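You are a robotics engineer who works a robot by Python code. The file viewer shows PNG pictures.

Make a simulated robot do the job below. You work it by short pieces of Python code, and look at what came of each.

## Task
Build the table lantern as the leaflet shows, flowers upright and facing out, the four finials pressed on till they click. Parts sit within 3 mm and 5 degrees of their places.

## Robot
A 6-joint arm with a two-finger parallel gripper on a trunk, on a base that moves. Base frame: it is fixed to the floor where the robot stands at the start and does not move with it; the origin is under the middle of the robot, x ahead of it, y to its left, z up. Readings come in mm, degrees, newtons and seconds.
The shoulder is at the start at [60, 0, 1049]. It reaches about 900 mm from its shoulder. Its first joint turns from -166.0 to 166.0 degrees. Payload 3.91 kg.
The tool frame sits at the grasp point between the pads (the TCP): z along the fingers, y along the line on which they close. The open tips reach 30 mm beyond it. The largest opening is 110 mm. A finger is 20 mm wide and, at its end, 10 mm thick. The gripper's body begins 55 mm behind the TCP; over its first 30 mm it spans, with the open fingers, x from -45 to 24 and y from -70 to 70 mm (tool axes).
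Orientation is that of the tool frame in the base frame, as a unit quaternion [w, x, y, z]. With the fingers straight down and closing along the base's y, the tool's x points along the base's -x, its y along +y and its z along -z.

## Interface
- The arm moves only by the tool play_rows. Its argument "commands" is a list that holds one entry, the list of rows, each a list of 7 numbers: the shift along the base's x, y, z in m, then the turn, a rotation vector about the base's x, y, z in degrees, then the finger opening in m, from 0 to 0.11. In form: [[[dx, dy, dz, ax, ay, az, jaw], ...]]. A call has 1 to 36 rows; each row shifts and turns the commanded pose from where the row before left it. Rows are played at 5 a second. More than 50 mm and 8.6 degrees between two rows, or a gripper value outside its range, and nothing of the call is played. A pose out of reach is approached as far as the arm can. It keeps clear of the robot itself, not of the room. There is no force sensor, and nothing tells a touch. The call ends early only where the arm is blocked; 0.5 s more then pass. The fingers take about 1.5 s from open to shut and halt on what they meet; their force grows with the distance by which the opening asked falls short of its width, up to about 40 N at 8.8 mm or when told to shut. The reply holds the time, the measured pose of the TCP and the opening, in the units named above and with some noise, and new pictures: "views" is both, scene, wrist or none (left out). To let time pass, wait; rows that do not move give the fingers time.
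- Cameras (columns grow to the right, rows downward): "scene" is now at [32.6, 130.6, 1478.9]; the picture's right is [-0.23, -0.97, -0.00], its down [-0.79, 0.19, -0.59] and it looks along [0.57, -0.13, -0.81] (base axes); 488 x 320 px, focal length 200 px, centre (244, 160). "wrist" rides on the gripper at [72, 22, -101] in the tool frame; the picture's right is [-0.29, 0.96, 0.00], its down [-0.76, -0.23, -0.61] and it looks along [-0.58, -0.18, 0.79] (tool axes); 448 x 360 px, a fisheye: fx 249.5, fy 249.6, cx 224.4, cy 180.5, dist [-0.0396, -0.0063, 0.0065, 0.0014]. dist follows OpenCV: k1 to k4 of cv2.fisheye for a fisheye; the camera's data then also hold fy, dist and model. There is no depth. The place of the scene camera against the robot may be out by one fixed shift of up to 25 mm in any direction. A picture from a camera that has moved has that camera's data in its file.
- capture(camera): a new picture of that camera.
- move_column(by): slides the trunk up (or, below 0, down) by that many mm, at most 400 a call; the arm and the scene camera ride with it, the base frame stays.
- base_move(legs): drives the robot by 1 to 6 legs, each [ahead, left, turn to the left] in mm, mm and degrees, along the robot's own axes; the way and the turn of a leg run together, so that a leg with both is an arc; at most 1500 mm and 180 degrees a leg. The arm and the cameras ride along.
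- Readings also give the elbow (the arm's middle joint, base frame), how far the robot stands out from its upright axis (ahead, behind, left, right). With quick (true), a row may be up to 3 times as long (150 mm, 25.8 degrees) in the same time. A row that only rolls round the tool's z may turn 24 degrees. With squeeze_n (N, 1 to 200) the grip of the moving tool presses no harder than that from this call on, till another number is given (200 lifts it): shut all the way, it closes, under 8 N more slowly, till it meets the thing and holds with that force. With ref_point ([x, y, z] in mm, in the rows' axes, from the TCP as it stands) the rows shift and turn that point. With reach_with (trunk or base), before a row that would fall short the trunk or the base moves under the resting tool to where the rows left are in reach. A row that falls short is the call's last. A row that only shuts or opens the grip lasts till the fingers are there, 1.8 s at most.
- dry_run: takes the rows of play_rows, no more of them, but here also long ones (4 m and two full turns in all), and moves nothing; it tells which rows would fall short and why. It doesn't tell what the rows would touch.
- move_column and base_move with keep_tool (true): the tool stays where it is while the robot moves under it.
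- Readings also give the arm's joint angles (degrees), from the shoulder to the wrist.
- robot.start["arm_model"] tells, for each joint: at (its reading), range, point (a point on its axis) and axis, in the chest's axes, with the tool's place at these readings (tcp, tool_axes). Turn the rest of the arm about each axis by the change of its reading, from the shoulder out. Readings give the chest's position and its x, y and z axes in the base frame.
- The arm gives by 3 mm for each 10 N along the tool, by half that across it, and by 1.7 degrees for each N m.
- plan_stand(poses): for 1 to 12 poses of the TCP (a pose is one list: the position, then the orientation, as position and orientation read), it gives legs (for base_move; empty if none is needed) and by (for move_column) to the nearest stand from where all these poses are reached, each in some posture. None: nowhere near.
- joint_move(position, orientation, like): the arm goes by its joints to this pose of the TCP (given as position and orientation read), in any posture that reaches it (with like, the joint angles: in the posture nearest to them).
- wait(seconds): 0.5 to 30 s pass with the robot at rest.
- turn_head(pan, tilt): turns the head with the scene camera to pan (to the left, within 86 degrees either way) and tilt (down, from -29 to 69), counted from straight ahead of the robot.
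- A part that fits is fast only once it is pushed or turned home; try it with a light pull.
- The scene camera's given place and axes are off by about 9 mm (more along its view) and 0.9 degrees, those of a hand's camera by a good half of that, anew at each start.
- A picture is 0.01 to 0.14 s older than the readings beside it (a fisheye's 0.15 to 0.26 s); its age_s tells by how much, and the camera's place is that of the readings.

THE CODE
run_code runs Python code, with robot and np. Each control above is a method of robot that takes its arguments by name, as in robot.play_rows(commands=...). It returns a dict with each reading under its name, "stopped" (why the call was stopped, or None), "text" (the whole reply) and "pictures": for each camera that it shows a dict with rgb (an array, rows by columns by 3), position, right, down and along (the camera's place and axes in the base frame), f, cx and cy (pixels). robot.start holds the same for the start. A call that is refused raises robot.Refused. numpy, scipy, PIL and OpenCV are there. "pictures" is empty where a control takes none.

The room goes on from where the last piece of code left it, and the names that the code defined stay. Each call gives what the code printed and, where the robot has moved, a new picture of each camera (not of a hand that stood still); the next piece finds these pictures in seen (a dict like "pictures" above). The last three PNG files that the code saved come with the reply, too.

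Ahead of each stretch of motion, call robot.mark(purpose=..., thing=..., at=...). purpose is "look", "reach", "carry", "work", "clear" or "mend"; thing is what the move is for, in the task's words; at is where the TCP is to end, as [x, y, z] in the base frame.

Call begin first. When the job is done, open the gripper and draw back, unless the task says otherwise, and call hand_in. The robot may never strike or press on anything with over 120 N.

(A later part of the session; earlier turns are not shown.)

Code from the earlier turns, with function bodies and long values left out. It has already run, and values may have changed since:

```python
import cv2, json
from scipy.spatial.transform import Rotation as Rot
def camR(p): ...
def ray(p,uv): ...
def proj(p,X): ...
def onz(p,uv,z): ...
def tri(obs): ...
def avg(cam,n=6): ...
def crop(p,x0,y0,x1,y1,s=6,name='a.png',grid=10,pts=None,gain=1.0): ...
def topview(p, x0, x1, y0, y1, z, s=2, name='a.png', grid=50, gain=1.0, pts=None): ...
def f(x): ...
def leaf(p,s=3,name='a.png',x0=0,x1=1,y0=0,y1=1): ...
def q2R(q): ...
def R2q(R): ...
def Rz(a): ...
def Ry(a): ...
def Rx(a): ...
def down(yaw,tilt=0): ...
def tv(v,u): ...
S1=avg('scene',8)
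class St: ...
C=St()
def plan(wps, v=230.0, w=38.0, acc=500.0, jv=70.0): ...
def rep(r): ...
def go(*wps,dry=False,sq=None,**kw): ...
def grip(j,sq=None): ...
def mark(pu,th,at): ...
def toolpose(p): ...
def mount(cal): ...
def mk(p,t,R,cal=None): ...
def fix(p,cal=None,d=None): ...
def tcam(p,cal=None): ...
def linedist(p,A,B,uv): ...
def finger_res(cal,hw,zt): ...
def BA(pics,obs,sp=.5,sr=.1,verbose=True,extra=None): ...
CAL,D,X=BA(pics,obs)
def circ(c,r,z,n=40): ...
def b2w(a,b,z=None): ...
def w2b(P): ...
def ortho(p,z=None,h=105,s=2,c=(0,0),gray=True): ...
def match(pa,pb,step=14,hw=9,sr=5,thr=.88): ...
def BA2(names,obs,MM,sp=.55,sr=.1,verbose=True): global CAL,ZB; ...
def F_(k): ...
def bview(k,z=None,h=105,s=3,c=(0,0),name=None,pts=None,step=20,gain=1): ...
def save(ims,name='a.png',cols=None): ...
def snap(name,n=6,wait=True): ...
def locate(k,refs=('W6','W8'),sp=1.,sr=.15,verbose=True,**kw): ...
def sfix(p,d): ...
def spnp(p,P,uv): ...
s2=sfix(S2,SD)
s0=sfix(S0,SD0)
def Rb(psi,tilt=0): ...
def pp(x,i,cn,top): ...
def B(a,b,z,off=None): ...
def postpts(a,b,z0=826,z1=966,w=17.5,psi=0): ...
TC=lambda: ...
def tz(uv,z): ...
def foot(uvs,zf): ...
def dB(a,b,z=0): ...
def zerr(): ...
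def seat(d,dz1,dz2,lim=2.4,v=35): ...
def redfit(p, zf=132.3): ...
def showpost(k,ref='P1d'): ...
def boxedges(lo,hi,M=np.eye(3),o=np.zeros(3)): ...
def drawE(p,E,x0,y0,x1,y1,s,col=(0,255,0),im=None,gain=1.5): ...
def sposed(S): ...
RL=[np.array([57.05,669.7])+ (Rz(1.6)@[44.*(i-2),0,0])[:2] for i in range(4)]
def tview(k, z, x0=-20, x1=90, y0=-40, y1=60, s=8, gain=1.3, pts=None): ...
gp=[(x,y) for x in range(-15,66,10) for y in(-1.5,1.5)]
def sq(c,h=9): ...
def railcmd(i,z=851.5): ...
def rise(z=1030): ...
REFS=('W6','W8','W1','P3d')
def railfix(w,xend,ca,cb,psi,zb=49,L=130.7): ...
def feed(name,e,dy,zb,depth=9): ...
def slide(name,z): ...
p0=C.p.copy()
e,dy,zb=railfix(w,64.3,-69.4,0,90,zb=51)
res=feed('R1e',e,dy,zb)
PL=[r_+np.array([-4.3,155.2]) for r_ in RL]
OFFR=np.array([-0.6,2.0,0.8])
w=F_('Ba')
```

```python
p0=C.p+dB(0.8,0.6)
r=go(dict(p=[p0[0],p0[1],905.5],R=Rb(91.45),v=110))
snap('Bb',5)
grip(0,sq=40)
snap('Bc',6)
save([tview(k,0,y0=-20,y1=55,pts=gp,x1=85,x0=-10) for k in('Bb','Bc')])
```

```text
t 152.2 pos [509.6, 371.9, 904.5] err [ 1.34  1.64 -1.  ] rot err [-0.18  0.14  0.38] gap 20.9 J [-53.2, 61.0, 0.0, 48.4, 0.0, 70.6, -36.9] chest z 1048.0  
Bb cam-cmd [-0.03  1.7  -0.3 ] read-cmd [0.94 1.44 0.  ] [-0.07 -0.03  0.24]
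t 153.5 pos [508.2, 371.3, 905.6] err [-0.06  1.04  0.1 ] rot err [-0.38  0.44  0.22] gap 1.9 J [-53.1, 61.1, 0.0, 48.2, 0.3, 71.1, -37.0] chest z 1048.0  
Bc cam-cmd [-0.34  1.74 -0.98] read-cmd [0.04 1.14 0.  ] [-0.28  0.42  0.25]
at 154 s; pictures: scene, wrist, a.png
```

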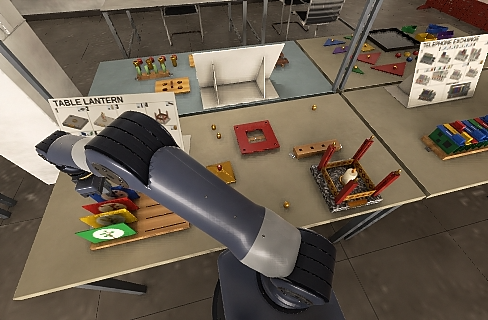

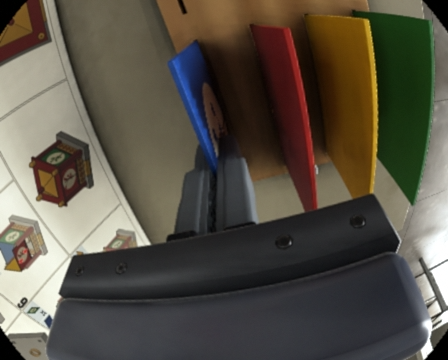

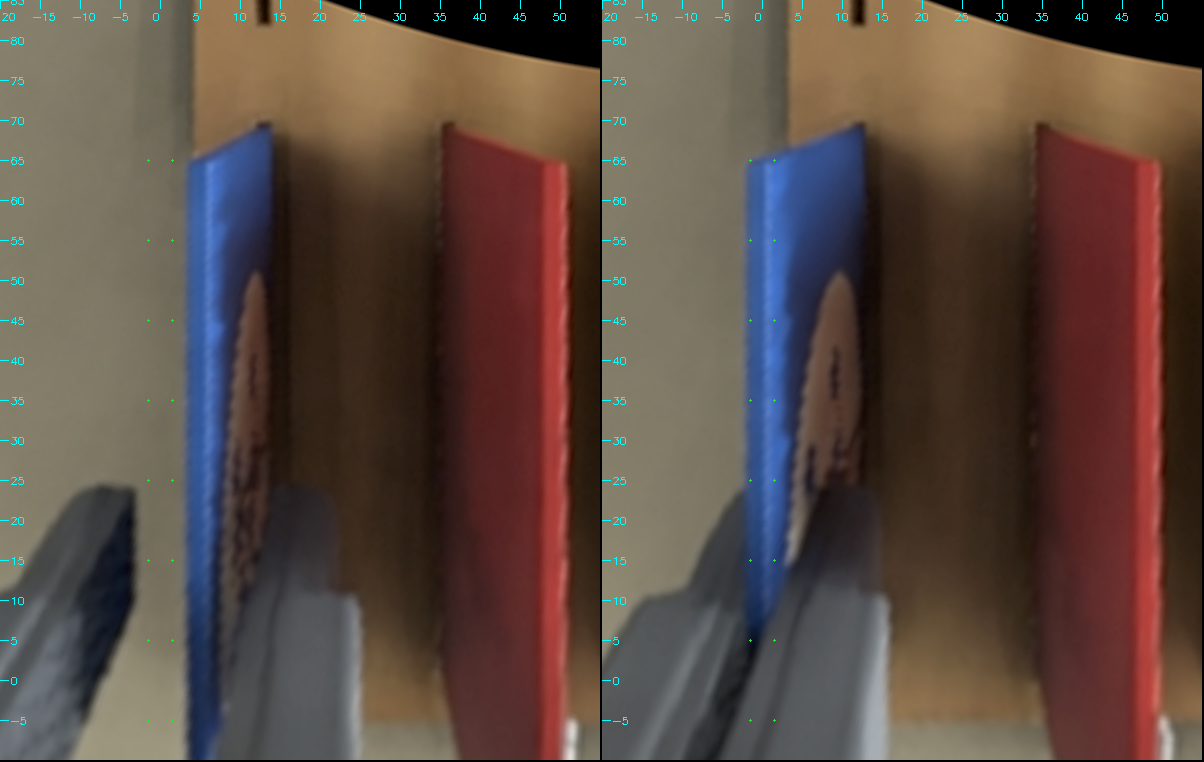

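```python
def faceview(p,c,psi=1.6,s=3,z0=800,z1=910,lean=0,gain=1.4):
    us=np.arange(70,-70,-1/s);zs=np.arange(z1,z0,-1/s);U_,Z_=np.meshgrid(us,zs)
    n=Rz(psi)@[1,0,0];d=Rz(psi)@[0,1,0];off=lean*(Z_-808)/98
    Pw=b2w(c[0]+d[0]*U_+n[0]*off,c[1]+d[1]*U_+n[1]*off);Pw[...,2]=Z_
    uv=proj(p,Pw).astype(np.float32);im=cv2.remap(p['rgb'],uv[...,0],uv[...,1],cv2.INTER_CUBIC)
    return (255*(im/255.)**(1/gain)).astype(np.uint8)
ln=[3,3,-3,-3]
save([faceview(s0,PL[i]+[2,0],lean=ln[i]) for i in range(4)]+[faceview(s2 if 0 else sposed(S1),PL[i],lean=ln[i]) for i in range(4)]+[faceview(F_('Ba'),PL[3]+[-2.6,0],lean=-3,gain=1.6),faceview(F_('Bc'),w2b(F_('Bc')['t'])+[-1.5,0],gain=1.8)],cols=4)
```

```text
at 154 s; pictures: a.png
```

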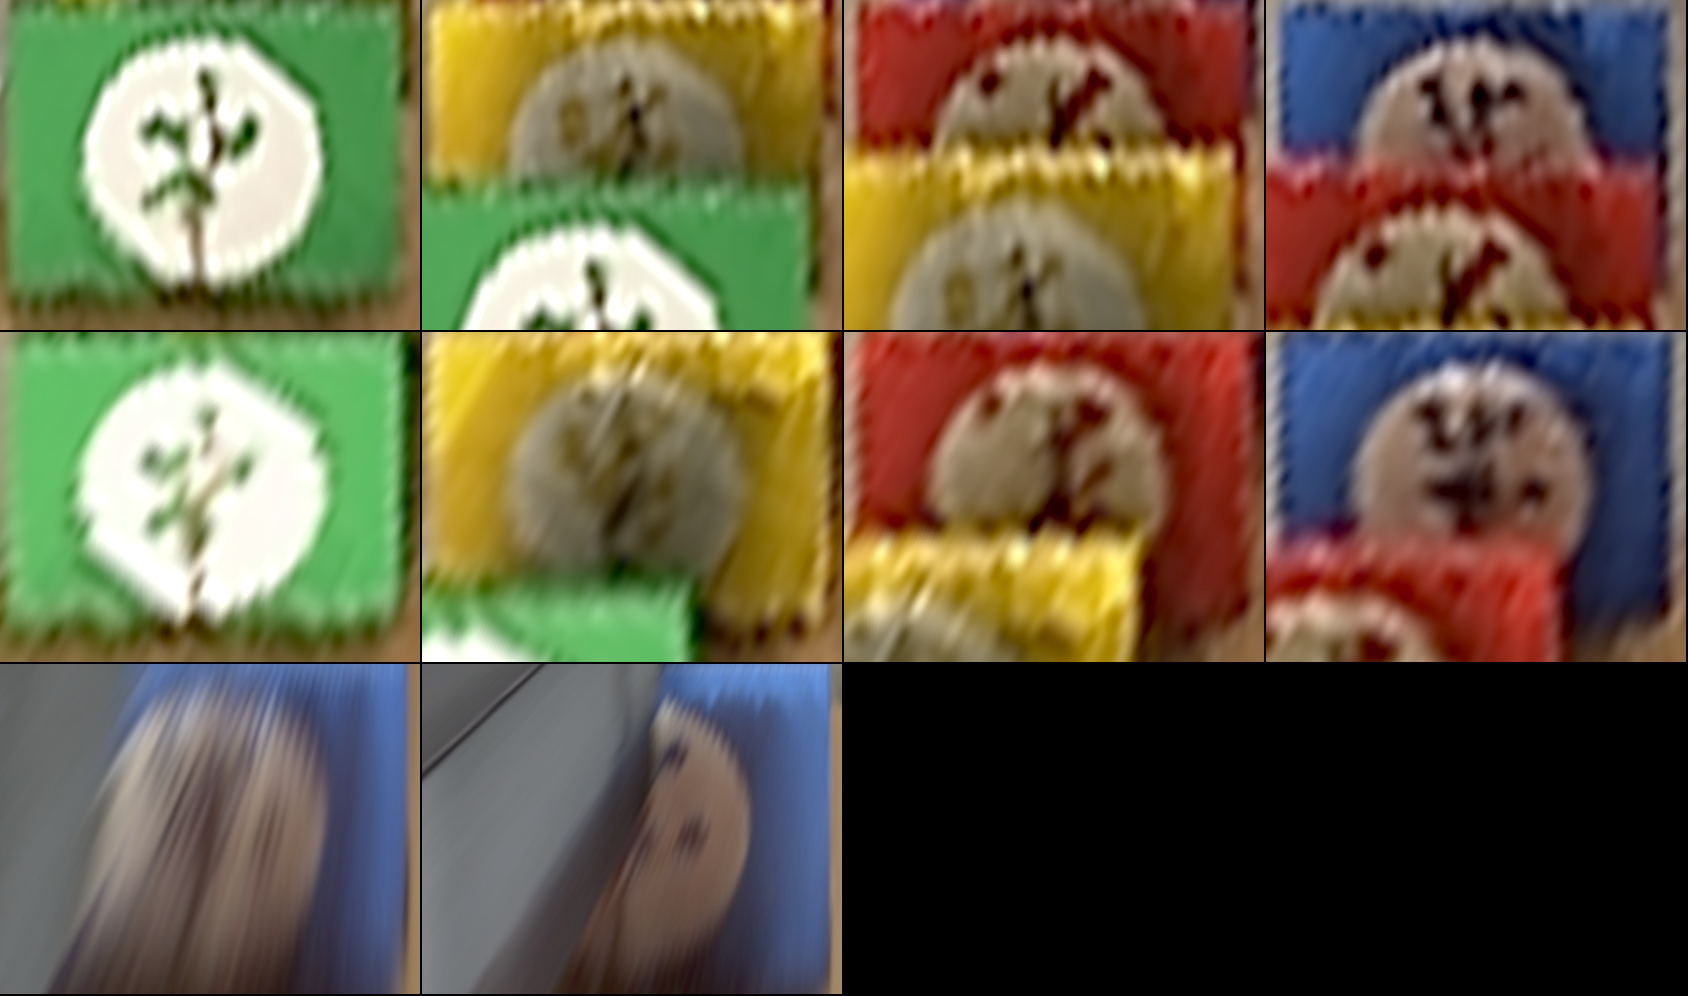

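```python
mark('carry','blue panel',B(70,0,966))
p0=C.p.copy()
wps=[dict(p=p0+[0,0,16],v=70,r=1),dict(p=p0+[0,0,50],r=25),dict(p=B(98,690,1020),R=Rb(88),r=50),dict(p=B(85,390,1105),R=Rb(0),r=100),dict(p=B(72,60,1118),R=Rb(-86),r=40),dict(p=B(70,0,1098),R=Rb(-90))]
r=go(*wps,w=41)
snap('Bd',8);w=locate('Bd',refs=REFS)
def showpanel(ks,c=None):
    save([tview(k,0,y0=-20,y1=30,pts=gp,x1=85,x0=0,s=10) for k in ks]+([bview(ks[-1],z=968,h=18,s=12,c=c,step=5,pts=sq(c),gain=1.3)] if c else []))
showpanel(['Bc','Bd'],(70,70))
```

```text
t 161.2 pos [676.1, -435.8, 1098.6] err [1.77 3.23 1.4 ] rot err [-0.2   0.3   0.05] gap 1.9 J [46.6, 26.1, 0.0, 73.3, -0.2, 80.6, 45.1] chest z 1048.9  
Bd cam-cmd [-0.76  1.29  0.65] read-cmd [1.27 2.93 1.9 ] [-0.03  0.22  0.05]
Bd n 128 rms 0.2 true [ 675.55 -437.05 1099.12] true-cmd [1.22 1.98 1.92] rot [-0.18  0.17  0.11] in base [72.72  0.56]
at 162 s; pictures: scene, wrist, a.png
```

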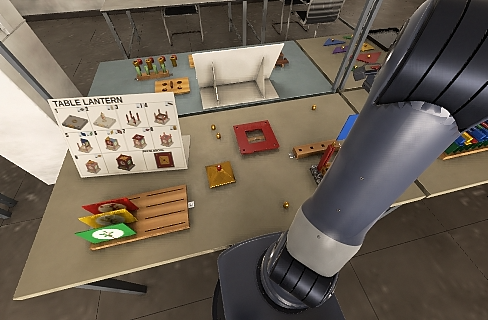

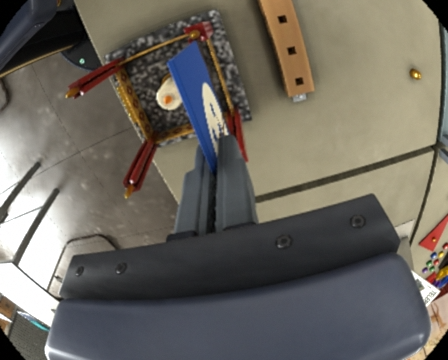

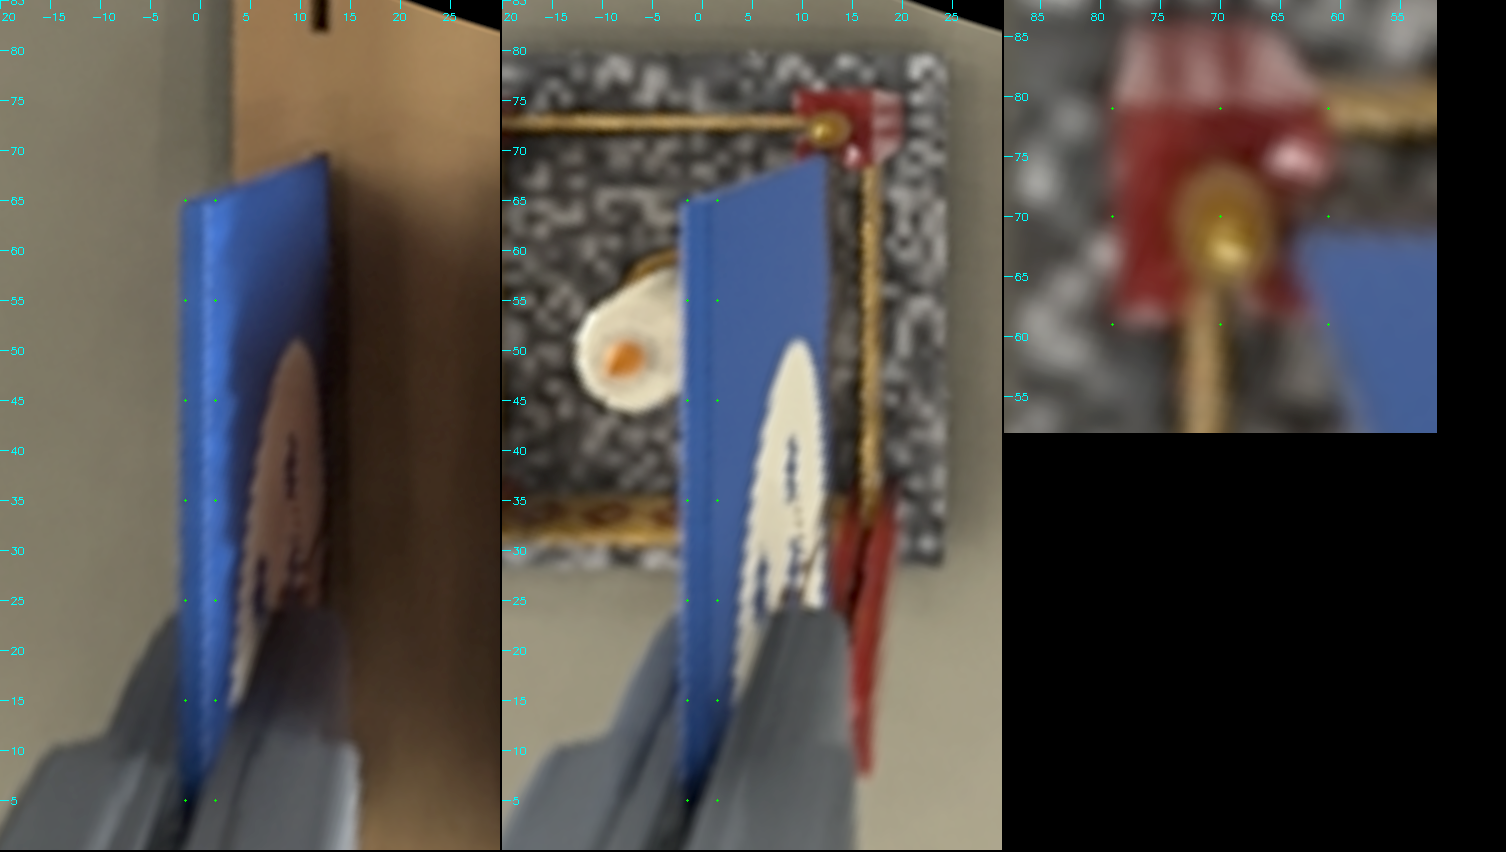

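```python
def panelfix(w,xp,yp,ca,cb,psi,zb=103.5,L=130.7):
    pc=mount(CAL)[0];s_=(zb-pc[2])/(0-pc[2]);x=pc[0]+(xp-pc[0])*s_;y=pc[1]+(yp-pc[1])*s_-1.5
    y=(y+-0.5)/2 if abs(y+.5)<1.2 else y
    c=w['t']+w['R']@[x-L/2,y,zb];e=np.array([ca,cb])-w2b(c)
    dy=np.degrees(Rot.from_matrix(Rb(psi)@w['R'].T).as_rotvec()[2]);print('tool',x,y,'centre',w2b(c),c[2],'corr',e,dy);return e,dy,c[2]
e,dy,zb=panelfix(w,69.5,12.6,70.1,0,-90)
res=feed('Be',e,dy,zb)
showpanel(['Bd','Be'])
```

```text
tool 64.75059458363081 -0.8338968942459335 centre [71.52 -0.28] 995.6229657504654 corr [-1.42  0.28] -0.1127488140032678
t 163.1 pos [671.9, -437.4, 1061.3] err [-0.98  1.69  0.72] rot err [-0.2   0.3   0.16] gap 1.9 J [46.8, 27.5, 0.0, 77.9, -0.2, 74.7, 44.8] chest z 1048.9  
Be cam-cmd [-1.5   1.7   0.23] read-cmd [-0.98  1.59  0.82] [0.   0.1  0.16]
Be n 121 rms 0.22 true [ 672.87 -437.57 1062.17] true-cmd [-0.01  1.52  1.59] rot [-0.15  0.09  0.25] in base [70.    0.68]
resist -0.3271190207044583
at 164 s; pictures: scene, wrist, a.png
```

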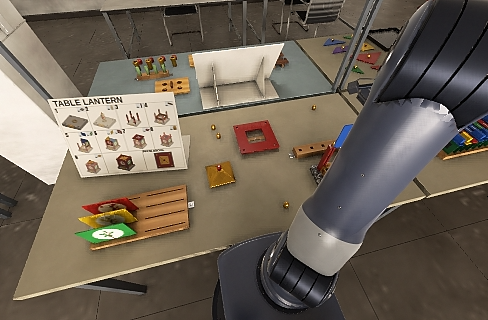

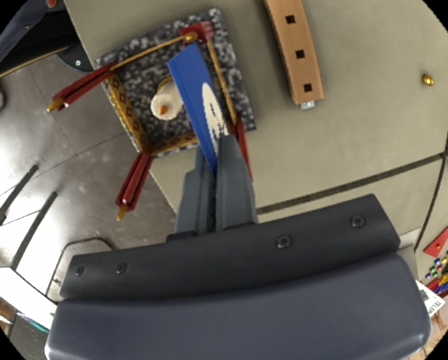

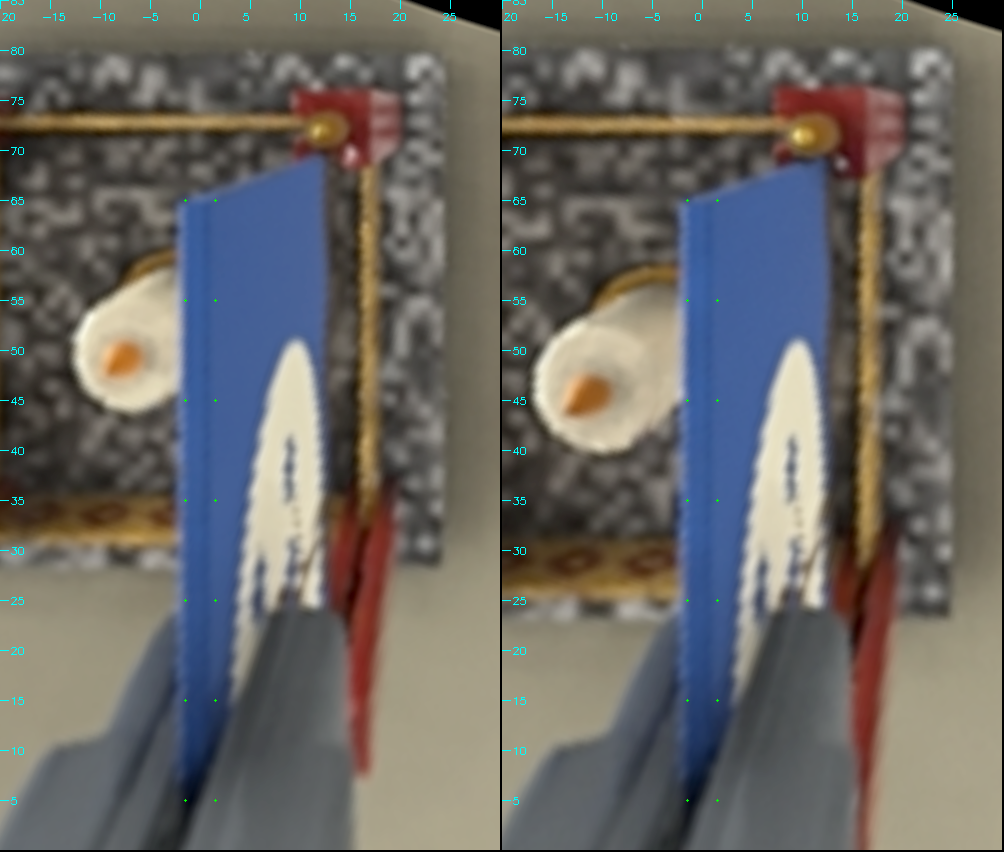

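```python
w=slide('Bg',962.5)
showpanel(['Be','Bg'])
```

```text
t 165.5 pos [672.0, -438.9, 966.4] err [-0.88  0.19  3.9 ] rot err [-0.02  0.16  0.16] gap 1.9 J [47.0, 34.6, 0.0, 85.4, 0.0, 60.0, 44.6] chest z 1048.9  
Bg cam-cmd [-0.35  0.04  2.6 ] read-cmd [-0.88  0.09  3.9 ] [0.08 0.05 0.13]
Bg n 92 rms 0.27 true [ 672.69 -438.25  965.86] true-cmd [-0.19  0.83  3.36] rot [0.02 0.04 0.2 ] in base [69.66  0.06]
at 166 s; pictures: scene, wrist, a.png
```

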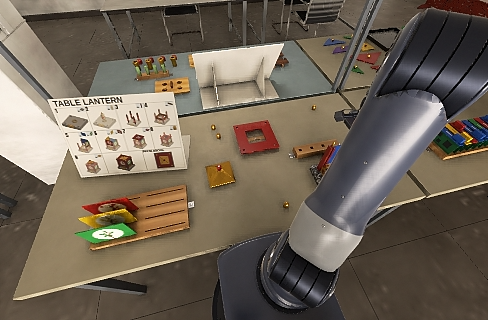

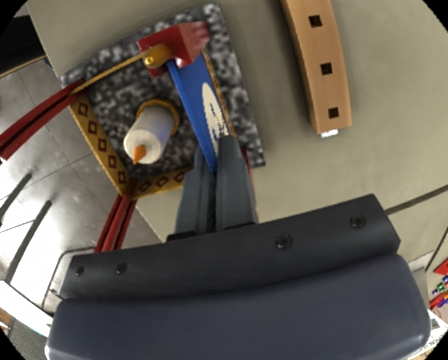

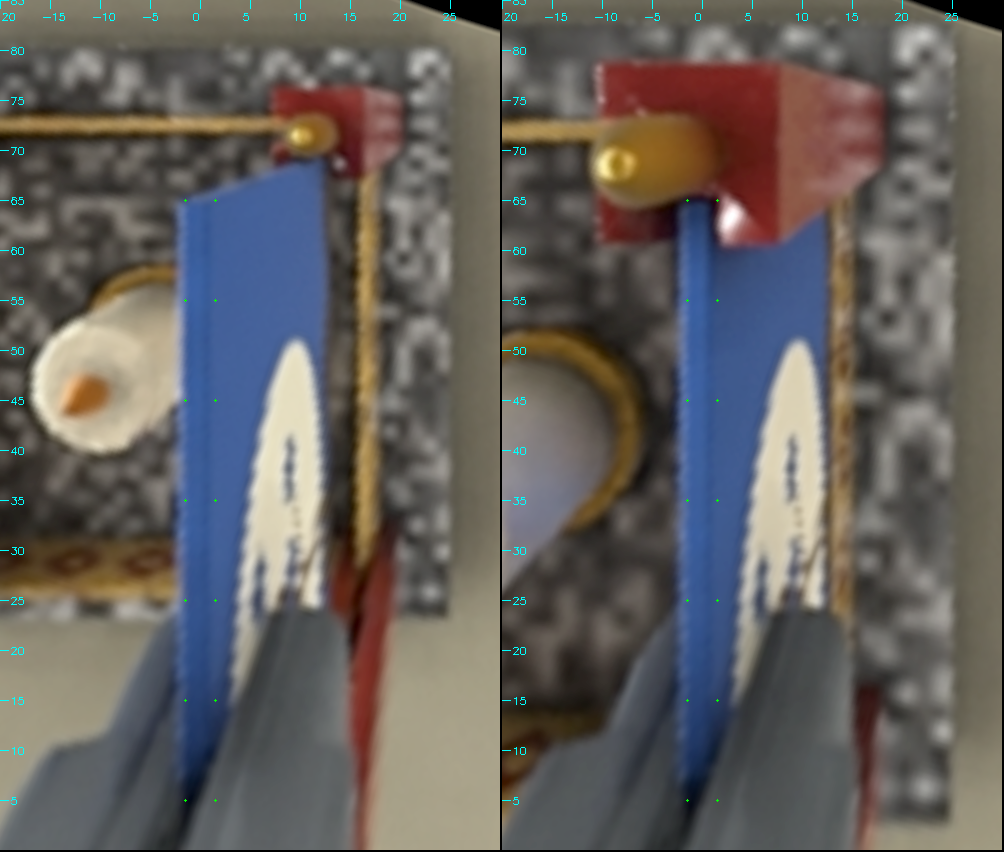

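```python
PLt=[p+np.array([-1.1,0.4]) for p in PL];OFFR=np.array([0.,1.6,0.5])
mark('clear','blue panel',[C.p[0],C.p[1],1040])
grip(18)
mark('reach','green panel',B(*PLt[0],906,OFFR))
r=go(dict(p=[C.p[0],C.p[1],1048],r=25),dict(p=B(60,200,1050),r=100),dict(p=B(-28,740,1010),R=Rb(-88.6),r=80),dict(p=B(*PLt[0],958,OFFR),R=Rb(-88.5),j=22,r=20),dict(p=B(*PLt[0],906,OFFR),v=110))
snap('Gb',6)
save([tview(k,0,y0=-20,y1=55,pts=gp,x1=85,x0=-10) for k in('Bb','Gb')])
save([faceview(F_('Gb'),PLt[i],lean=ln[i],gain=1.5) for i in(1,2)],'b.png')
```

```text
t 166.6 pos [671.8, -439.9, 964.4] err [-1.08 -0.81  1.9 ] rot err [-0.02  0.16  0.16] gap 17.9 J [47.0, 34.7, 0.0, 85.4, 0.0, 60.0, 44.6] chest z 1048.9  
t 172.6 pos [378.5, 337.6, 908.3] err [0.12 1.83 2.8 ] rot err [-0.09  0.07  0.01] gap 22.0 J [-64.8, 50.6, 0.0, 68.3, 0.0, 61.1, 154.9] chest z 1048.5  
Gb cam-cmd [-1.4   2.25  2.51] read-cmd [0.12 1.83 2.8 ] [-0.    0.08  0.03]
at 173 s; pictures: scene, wrist, a.png, b.png
```

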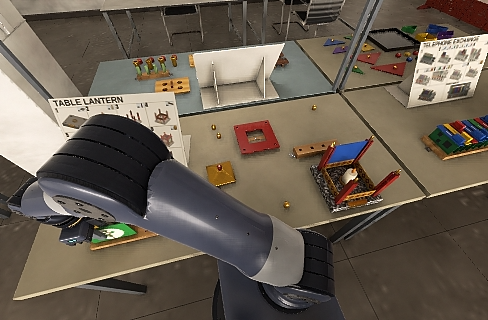

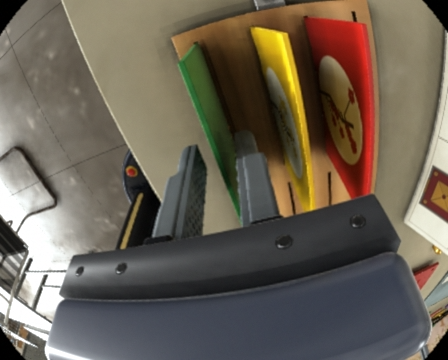

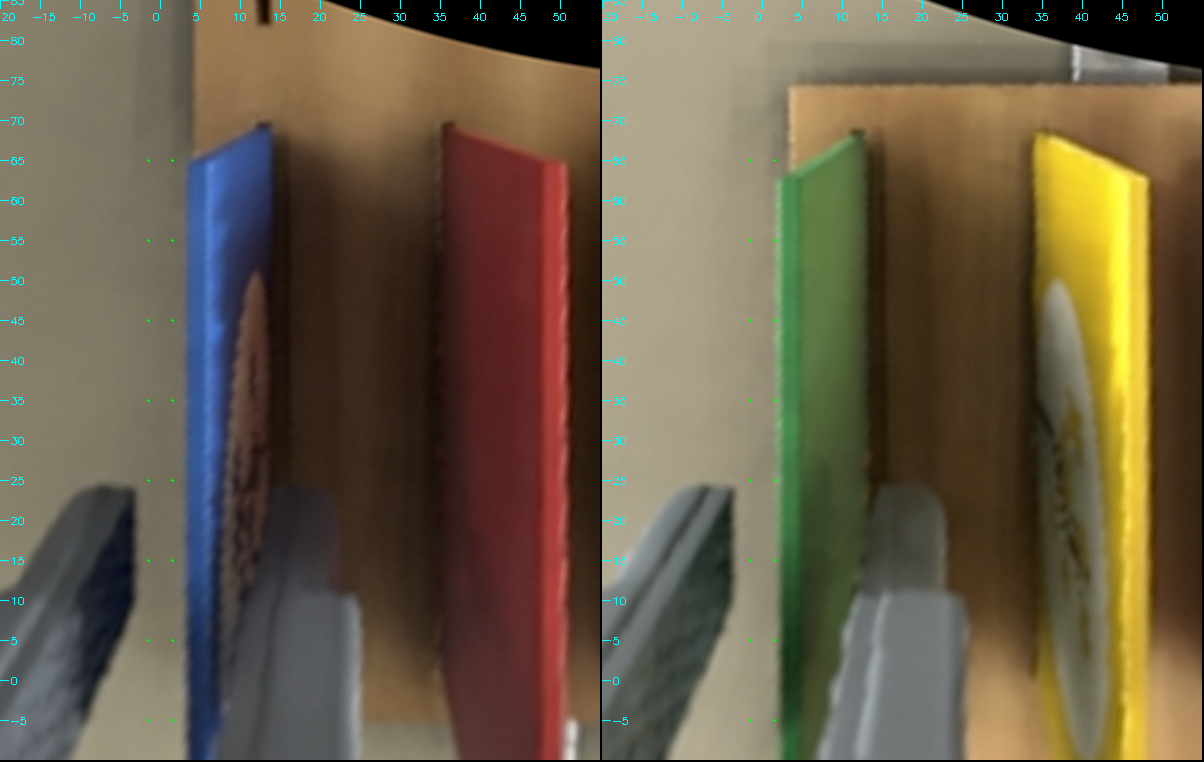

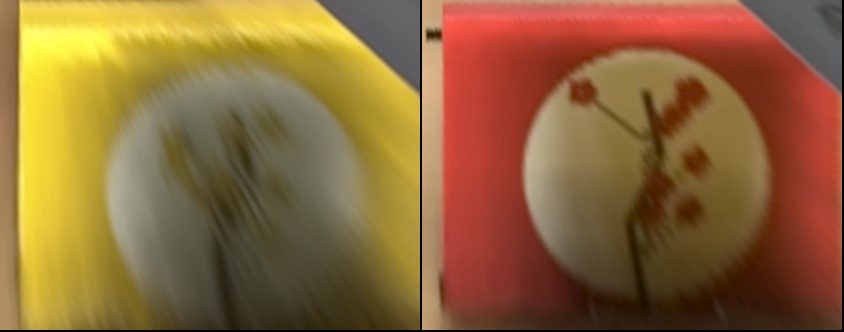

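```python
grip(0,sq=40)
mark('carry','green panel',B(-2,-70,968))
p0=C.p.copy()
wps=[dict(p=p0+[0,0,16],v=70,r=1),dict(p=p0+[0,0,50],r=25),dict(p=B(-31,685,1020),R=Rb(-87),r=50),dict(p=B(30,390,1108),R=Rb(-50),r=100),dict(p=B(0,-10,1120),R=Rb(-3),r=40),dict(p=B(-2.3,-70,1100),R=Rb(-.1))]
r=go(*wps)
snap('Gd',8);w=locate('Gd',refs=REFS)
showpanel(['Be','Gd'],(-70,-70))
```

```text
t 174.0 pos [378.8, 337.6, 908.5] err [0.42 1.83 3.  ] rot err [-0.23 -0.11  0.01] gap 2.0 J [-64.8, 50.6, 0.0, 68.3, -0.1, 61.2, 154.9] chest z 1048.5  
t 179.9 pos [619.5, -522.4, 1099.5] err [-0.78  1.52  0.3 ] rot err [-0.25  0.2  -0.13] gap 2.0 J [59.1, 27.2, 0.0, 71.5, -0.2, 81.2, -57.0] chest z 1048.1  
Gd cam-cmd [-1.02  1.98 -0.21] read-cmd [-0.68  1.52  0.4 ] [-0.19  0.17 -0.14]
Gd n 153 rms 0.37 true [ 619.54 -522.47 1100.4 ] true-cmd [-0.75  1.45  1.2 ] rot [-0.17  0.17 -0.16] in base [ -1.61 -69.5 ]
at 180 s; pictures: scene, wrist, a.png
```

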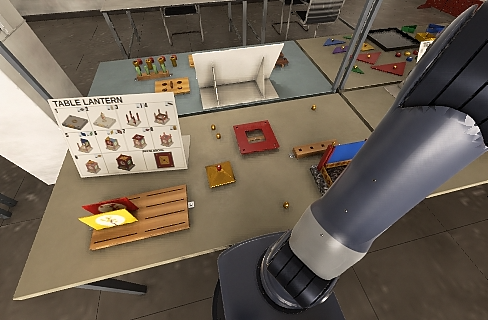

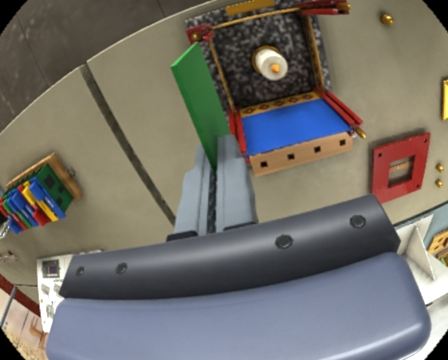

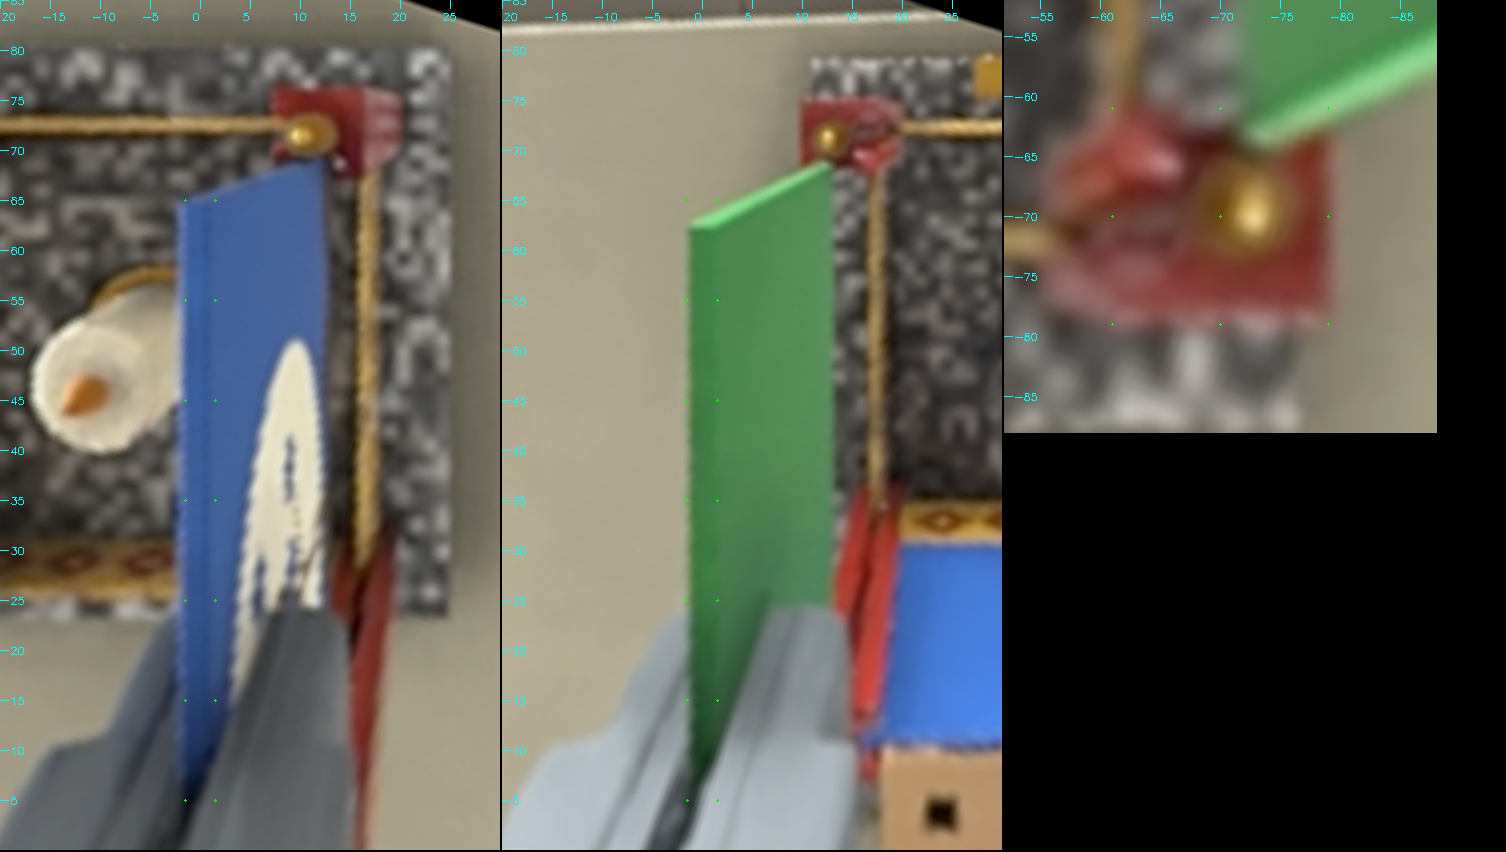

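```python
e,dy,zb=panelfix(w,68.7,13.1,0.2,-70,0,zb=106.3)
res=feed('Ge',e,dy,zb)
showpanel(['Gd','Ge'])
if res<1.2:
    w=slide('Gg',965.8);showpanel(['Gd','Ge','Gg'])
```

```text
tool 62.983839281537726 -0.48787901251779786 centre [  0.37 -70.23] 994.0910622143699 corr [-0.17  0.23] 0.26141348820802
t 181.8 pos [620.7, -521.3, 1065.1] err [0.63 2.43 0.99] rot err [-0.13  0.1   0.07] gap 2.0 J [59.1, 28.9, 0.0, 75.2, -0.2, 75.8, -57.5] chest z 1048.1  
Ge cam-cmd [0.01 0.82 1.66] read-cmd [0.53 2.33 1.29] [-0.16  0.18  0.03]
Ge n 148 rms 0.33 true [ 619.8  -523.03 1065.92] true-cmd [-0.26  0.7   1.81] rot [-0.18  0.21  0.04] in base [ -1.48 -70.11]
resist 0.6167191555357476
t 184.3 pos [620.1, -522.3, 968.5] err [0.03 1.43 2.7 ] rot err [-0.07 -0.35  0.07] gap 2.0 J [59.2, 35.5, 0.0, 83.4, 0.1, 60.8, -57.7] chest z 1048.2  
Gg cam-cmd [-0.74  2.57  1.98] read-cmd [-0.07  1.63  2.7 ] [-0.09 -0.13 -0.01]
Gg n 122 rms 0.3 true [ 619.07 -522.35  969.12] true-cmd [-1.    1.38  3.32] rot [-0.06 -0.16  0.11] in base [ -2.04 -69.27]
at 185 s; pictures: scene, wrist, a.png
```

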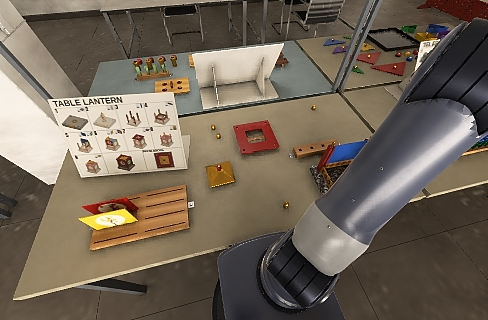

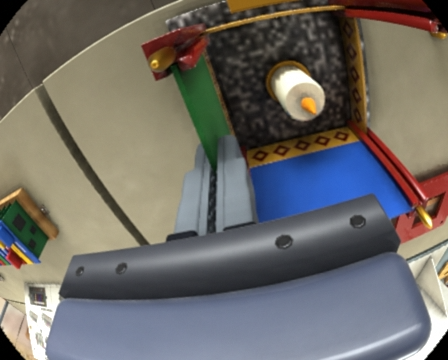

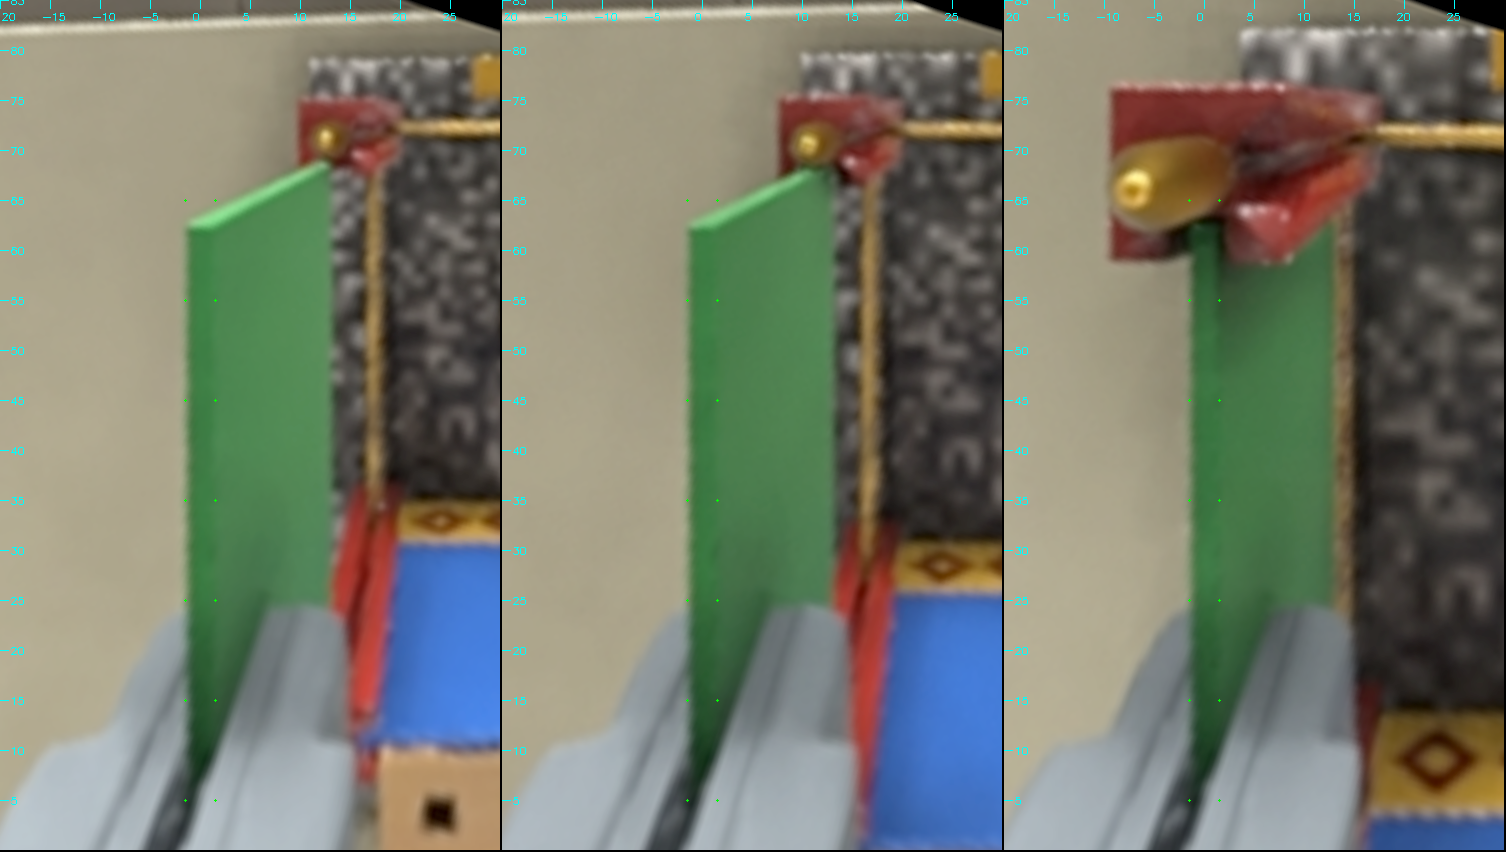

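```python
OFFR=np.array([0.,1.6,1.5])
mark('clear','green panel',[C.p[0],C.p[1],1040])
grip(18)
mark('reach','yellow panel',B(*PLt[1],906,OFFR))
r=go(dict(p=[C.p[0],C.p[1],1050],r=25),dict(p=B(25,200,1052),R=Rb(22),r=100),dict(p=B(12,740,1010),R=Rb(89),r=80),dict(p=B(*PLt[1],958,OFFR),R=Rb(91.5),j=22,r=20),dict(p=B(*PLt[1],906,OFFR),v=110))
snap('Yb',6)
save([tview(k,0,y0=-20,y1=55,pts=gp,x1=85,x0=-10) for k in('Bb','Yb')])
```

```text
t 185.4 pos [620.0, -520.6, 968.0] err [-0.07  3.13  2.2 ] rot err [ 0.04 -0.34  0.07] gap 18.1 J [59.1, 35.5, 0.0, 83.5, 0.1, 60.8, -57.6] chest z 1048.0  
t 191.8 pos [420.5, 346.9, 907.1] err [-0.37 -0.29  2.6 ] rot err [ 0.18 -0.14  0.17] gap 21.7 J [-60.7, 53.1, 0.0, 63.7, 0.0, 62.9, -29.1] chest z 1047.9  
Yb cam-cmd [-1.89  0.22  2.25] read-cmd [-0.27 -0.29  2.7 ] [-0.04 -0.17  0.03]
at 192 s; pictures: scene, wrist, a.png
```

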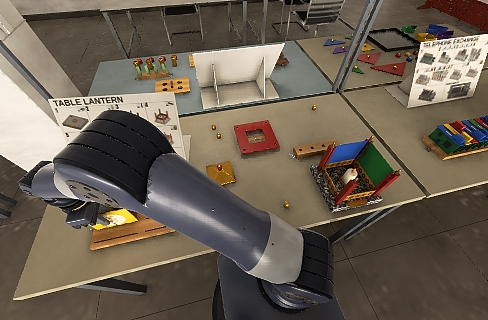

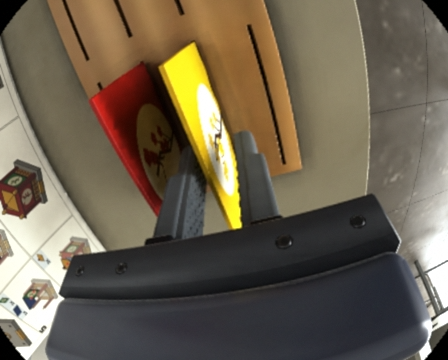

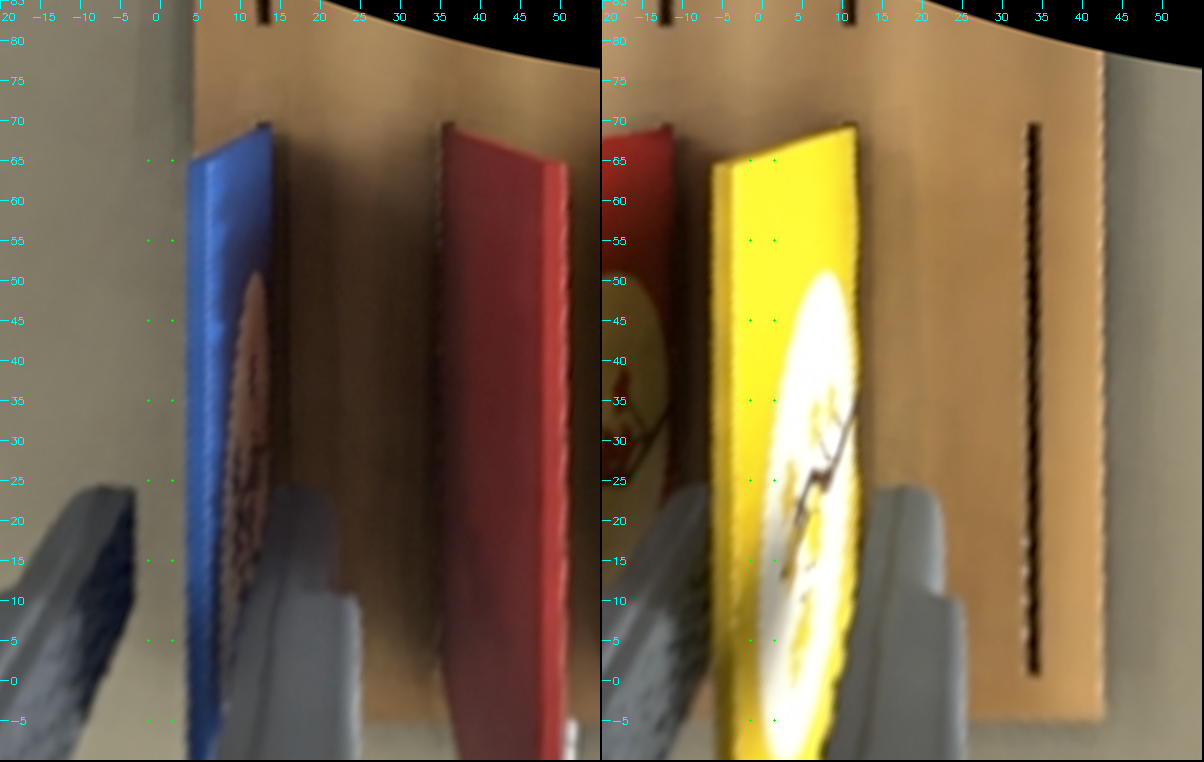

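```python
grip(0,sq=40)
mark('carry','yellow panel',B(0,70,967))
p0=C.p.copy()
wps=[dict(p=p0+[0,0,16],v=70,r=1),dict(p=p0+[0,0,50],r=25),dict(p=B(13,685,1020),R=Rb(90),r=50),dict(p=B(40,420,1108),R=Rb(50),r=100),dict(p=B(2,125,1120),R=Rb(3),r=40),dict(p=B(-.6,69.5,1101),R=Rb(-.2))]
r=go(*wps)
snap('Yd',8);w=locate('Yd',refs=REFS)
showpanel(['Be','Yd'],(-70,70))
```

```text
t 193.0 pos [420.0, 348.1, 906.2] err [-0.87  0.91  1.7 ] rot err [ 0.11 -0.23  0.17] gap 2.2 J [-60.7, 53.1, 0.0, 63.6, -0.2, 63.0, -29.1] chest z 1047.9  
t 198.2 pos [588.6, -385.6, 1102.3] err [-0.91  2.24  2.1 ] rot err [-0.21 -0.14  0.31] gap 2.2 J [46.9, 10.6, 0.0, 92.4, -0.1, 76.8, -45.2] chest z 1049.0  
Yd cam-cmd [-2.11  2.33  1.  ] read-cmd [-0.81  2.24  2.1 ] [-0.21 -0.06  0.32]
Yd n 97 rms 0.12 true [ 587.85 -386.2  1102.13] true-cmd [-1.67  1.64  1.93] rot [-0.3  -0.09  0.33] in base [-0.76 70.4 ]
at 199 s; pictures: scene, wrist, a.png
```

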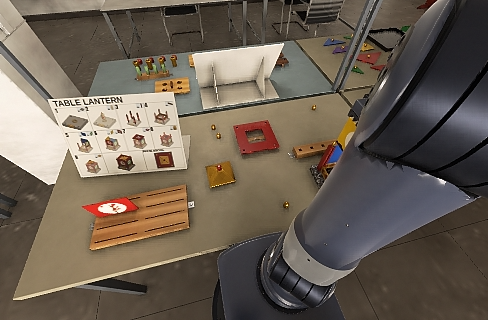

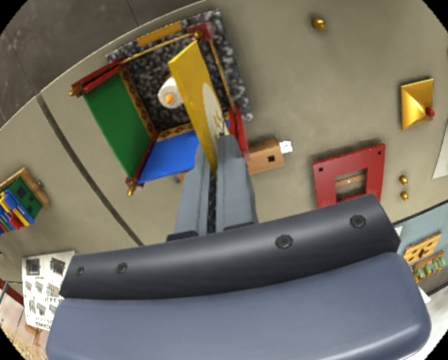

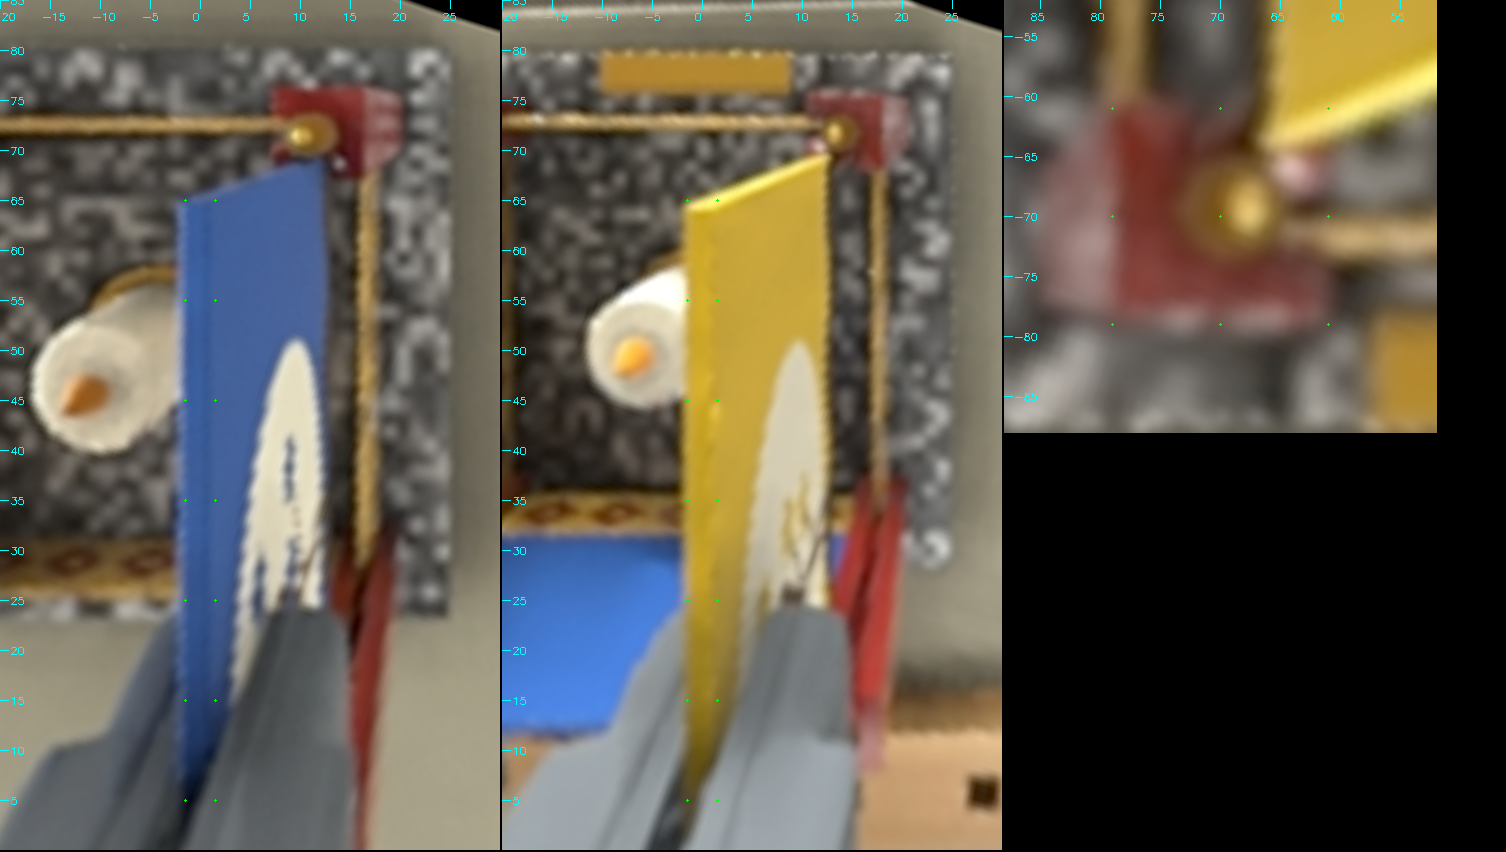

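```python
e,dy,zb=panelfix(w,69.6,12.9,0.2,70,0,zb=105)
res=feed('Ye',e,dy,zb)
showpanel(['Yd','Ye'])
if res<1.2:
    w=slide('Yg',964.0);showpanel(['Yd','Ye','Yg'])
```

```text
tool 64.88526478718336 -0.6175407015213263 centre [-0.27 69.22] 997.1383942104276 corr [0.47 0.78] -0.12685990522381901
t 200.1 pos [589.5, -384.7, 1063.5] err [-0.28  2.27  1.44] rot err [-0.23 -0.03 -0.14] gap 2.2 J [46.7, 12.9, 0.0, 96.7, -0.2, 70.2, -44.5] chest z 1049.0  
Ye cam-cmd [-0.42  1.24  1.29] read-cmd [-0.38  2.27  1.64] [-0.25  0.05 -0.05]
Ye n 101 rms 0.12 true [ 588.81 -385.21 1064.12] true-cmd [-0.98  1.76  2.06] rot [-0.26  0.05 -0.07] in base [ 0.4  71.15]
resist 0.12545661832905353
t 202.4 pos [589.4, -384.7, 965.6] err [-0.38  2.27  1.6 ] rot err [-0.21 -0.14 -0.14] gap 2.2 J [46.7, 21.8, 0.0, 105.0, -0.1, 52.9, -44.5] chest z 1049.1  
Yg cam-cmd [0.02 1.58 1.91] read-cmd [-0.38  2.37  1.5 ] [-0.25  0.09 -0.02]
Yg n 92 rms 0.18 true [ 588.79 -385.45  966.88] true-cmd [-0.99  1.52  2.88] rot [-0.27 -0.   -0.05] in base [ 0.34 70.91]
at 203 s; pictures: scene, wrist, a.png
```

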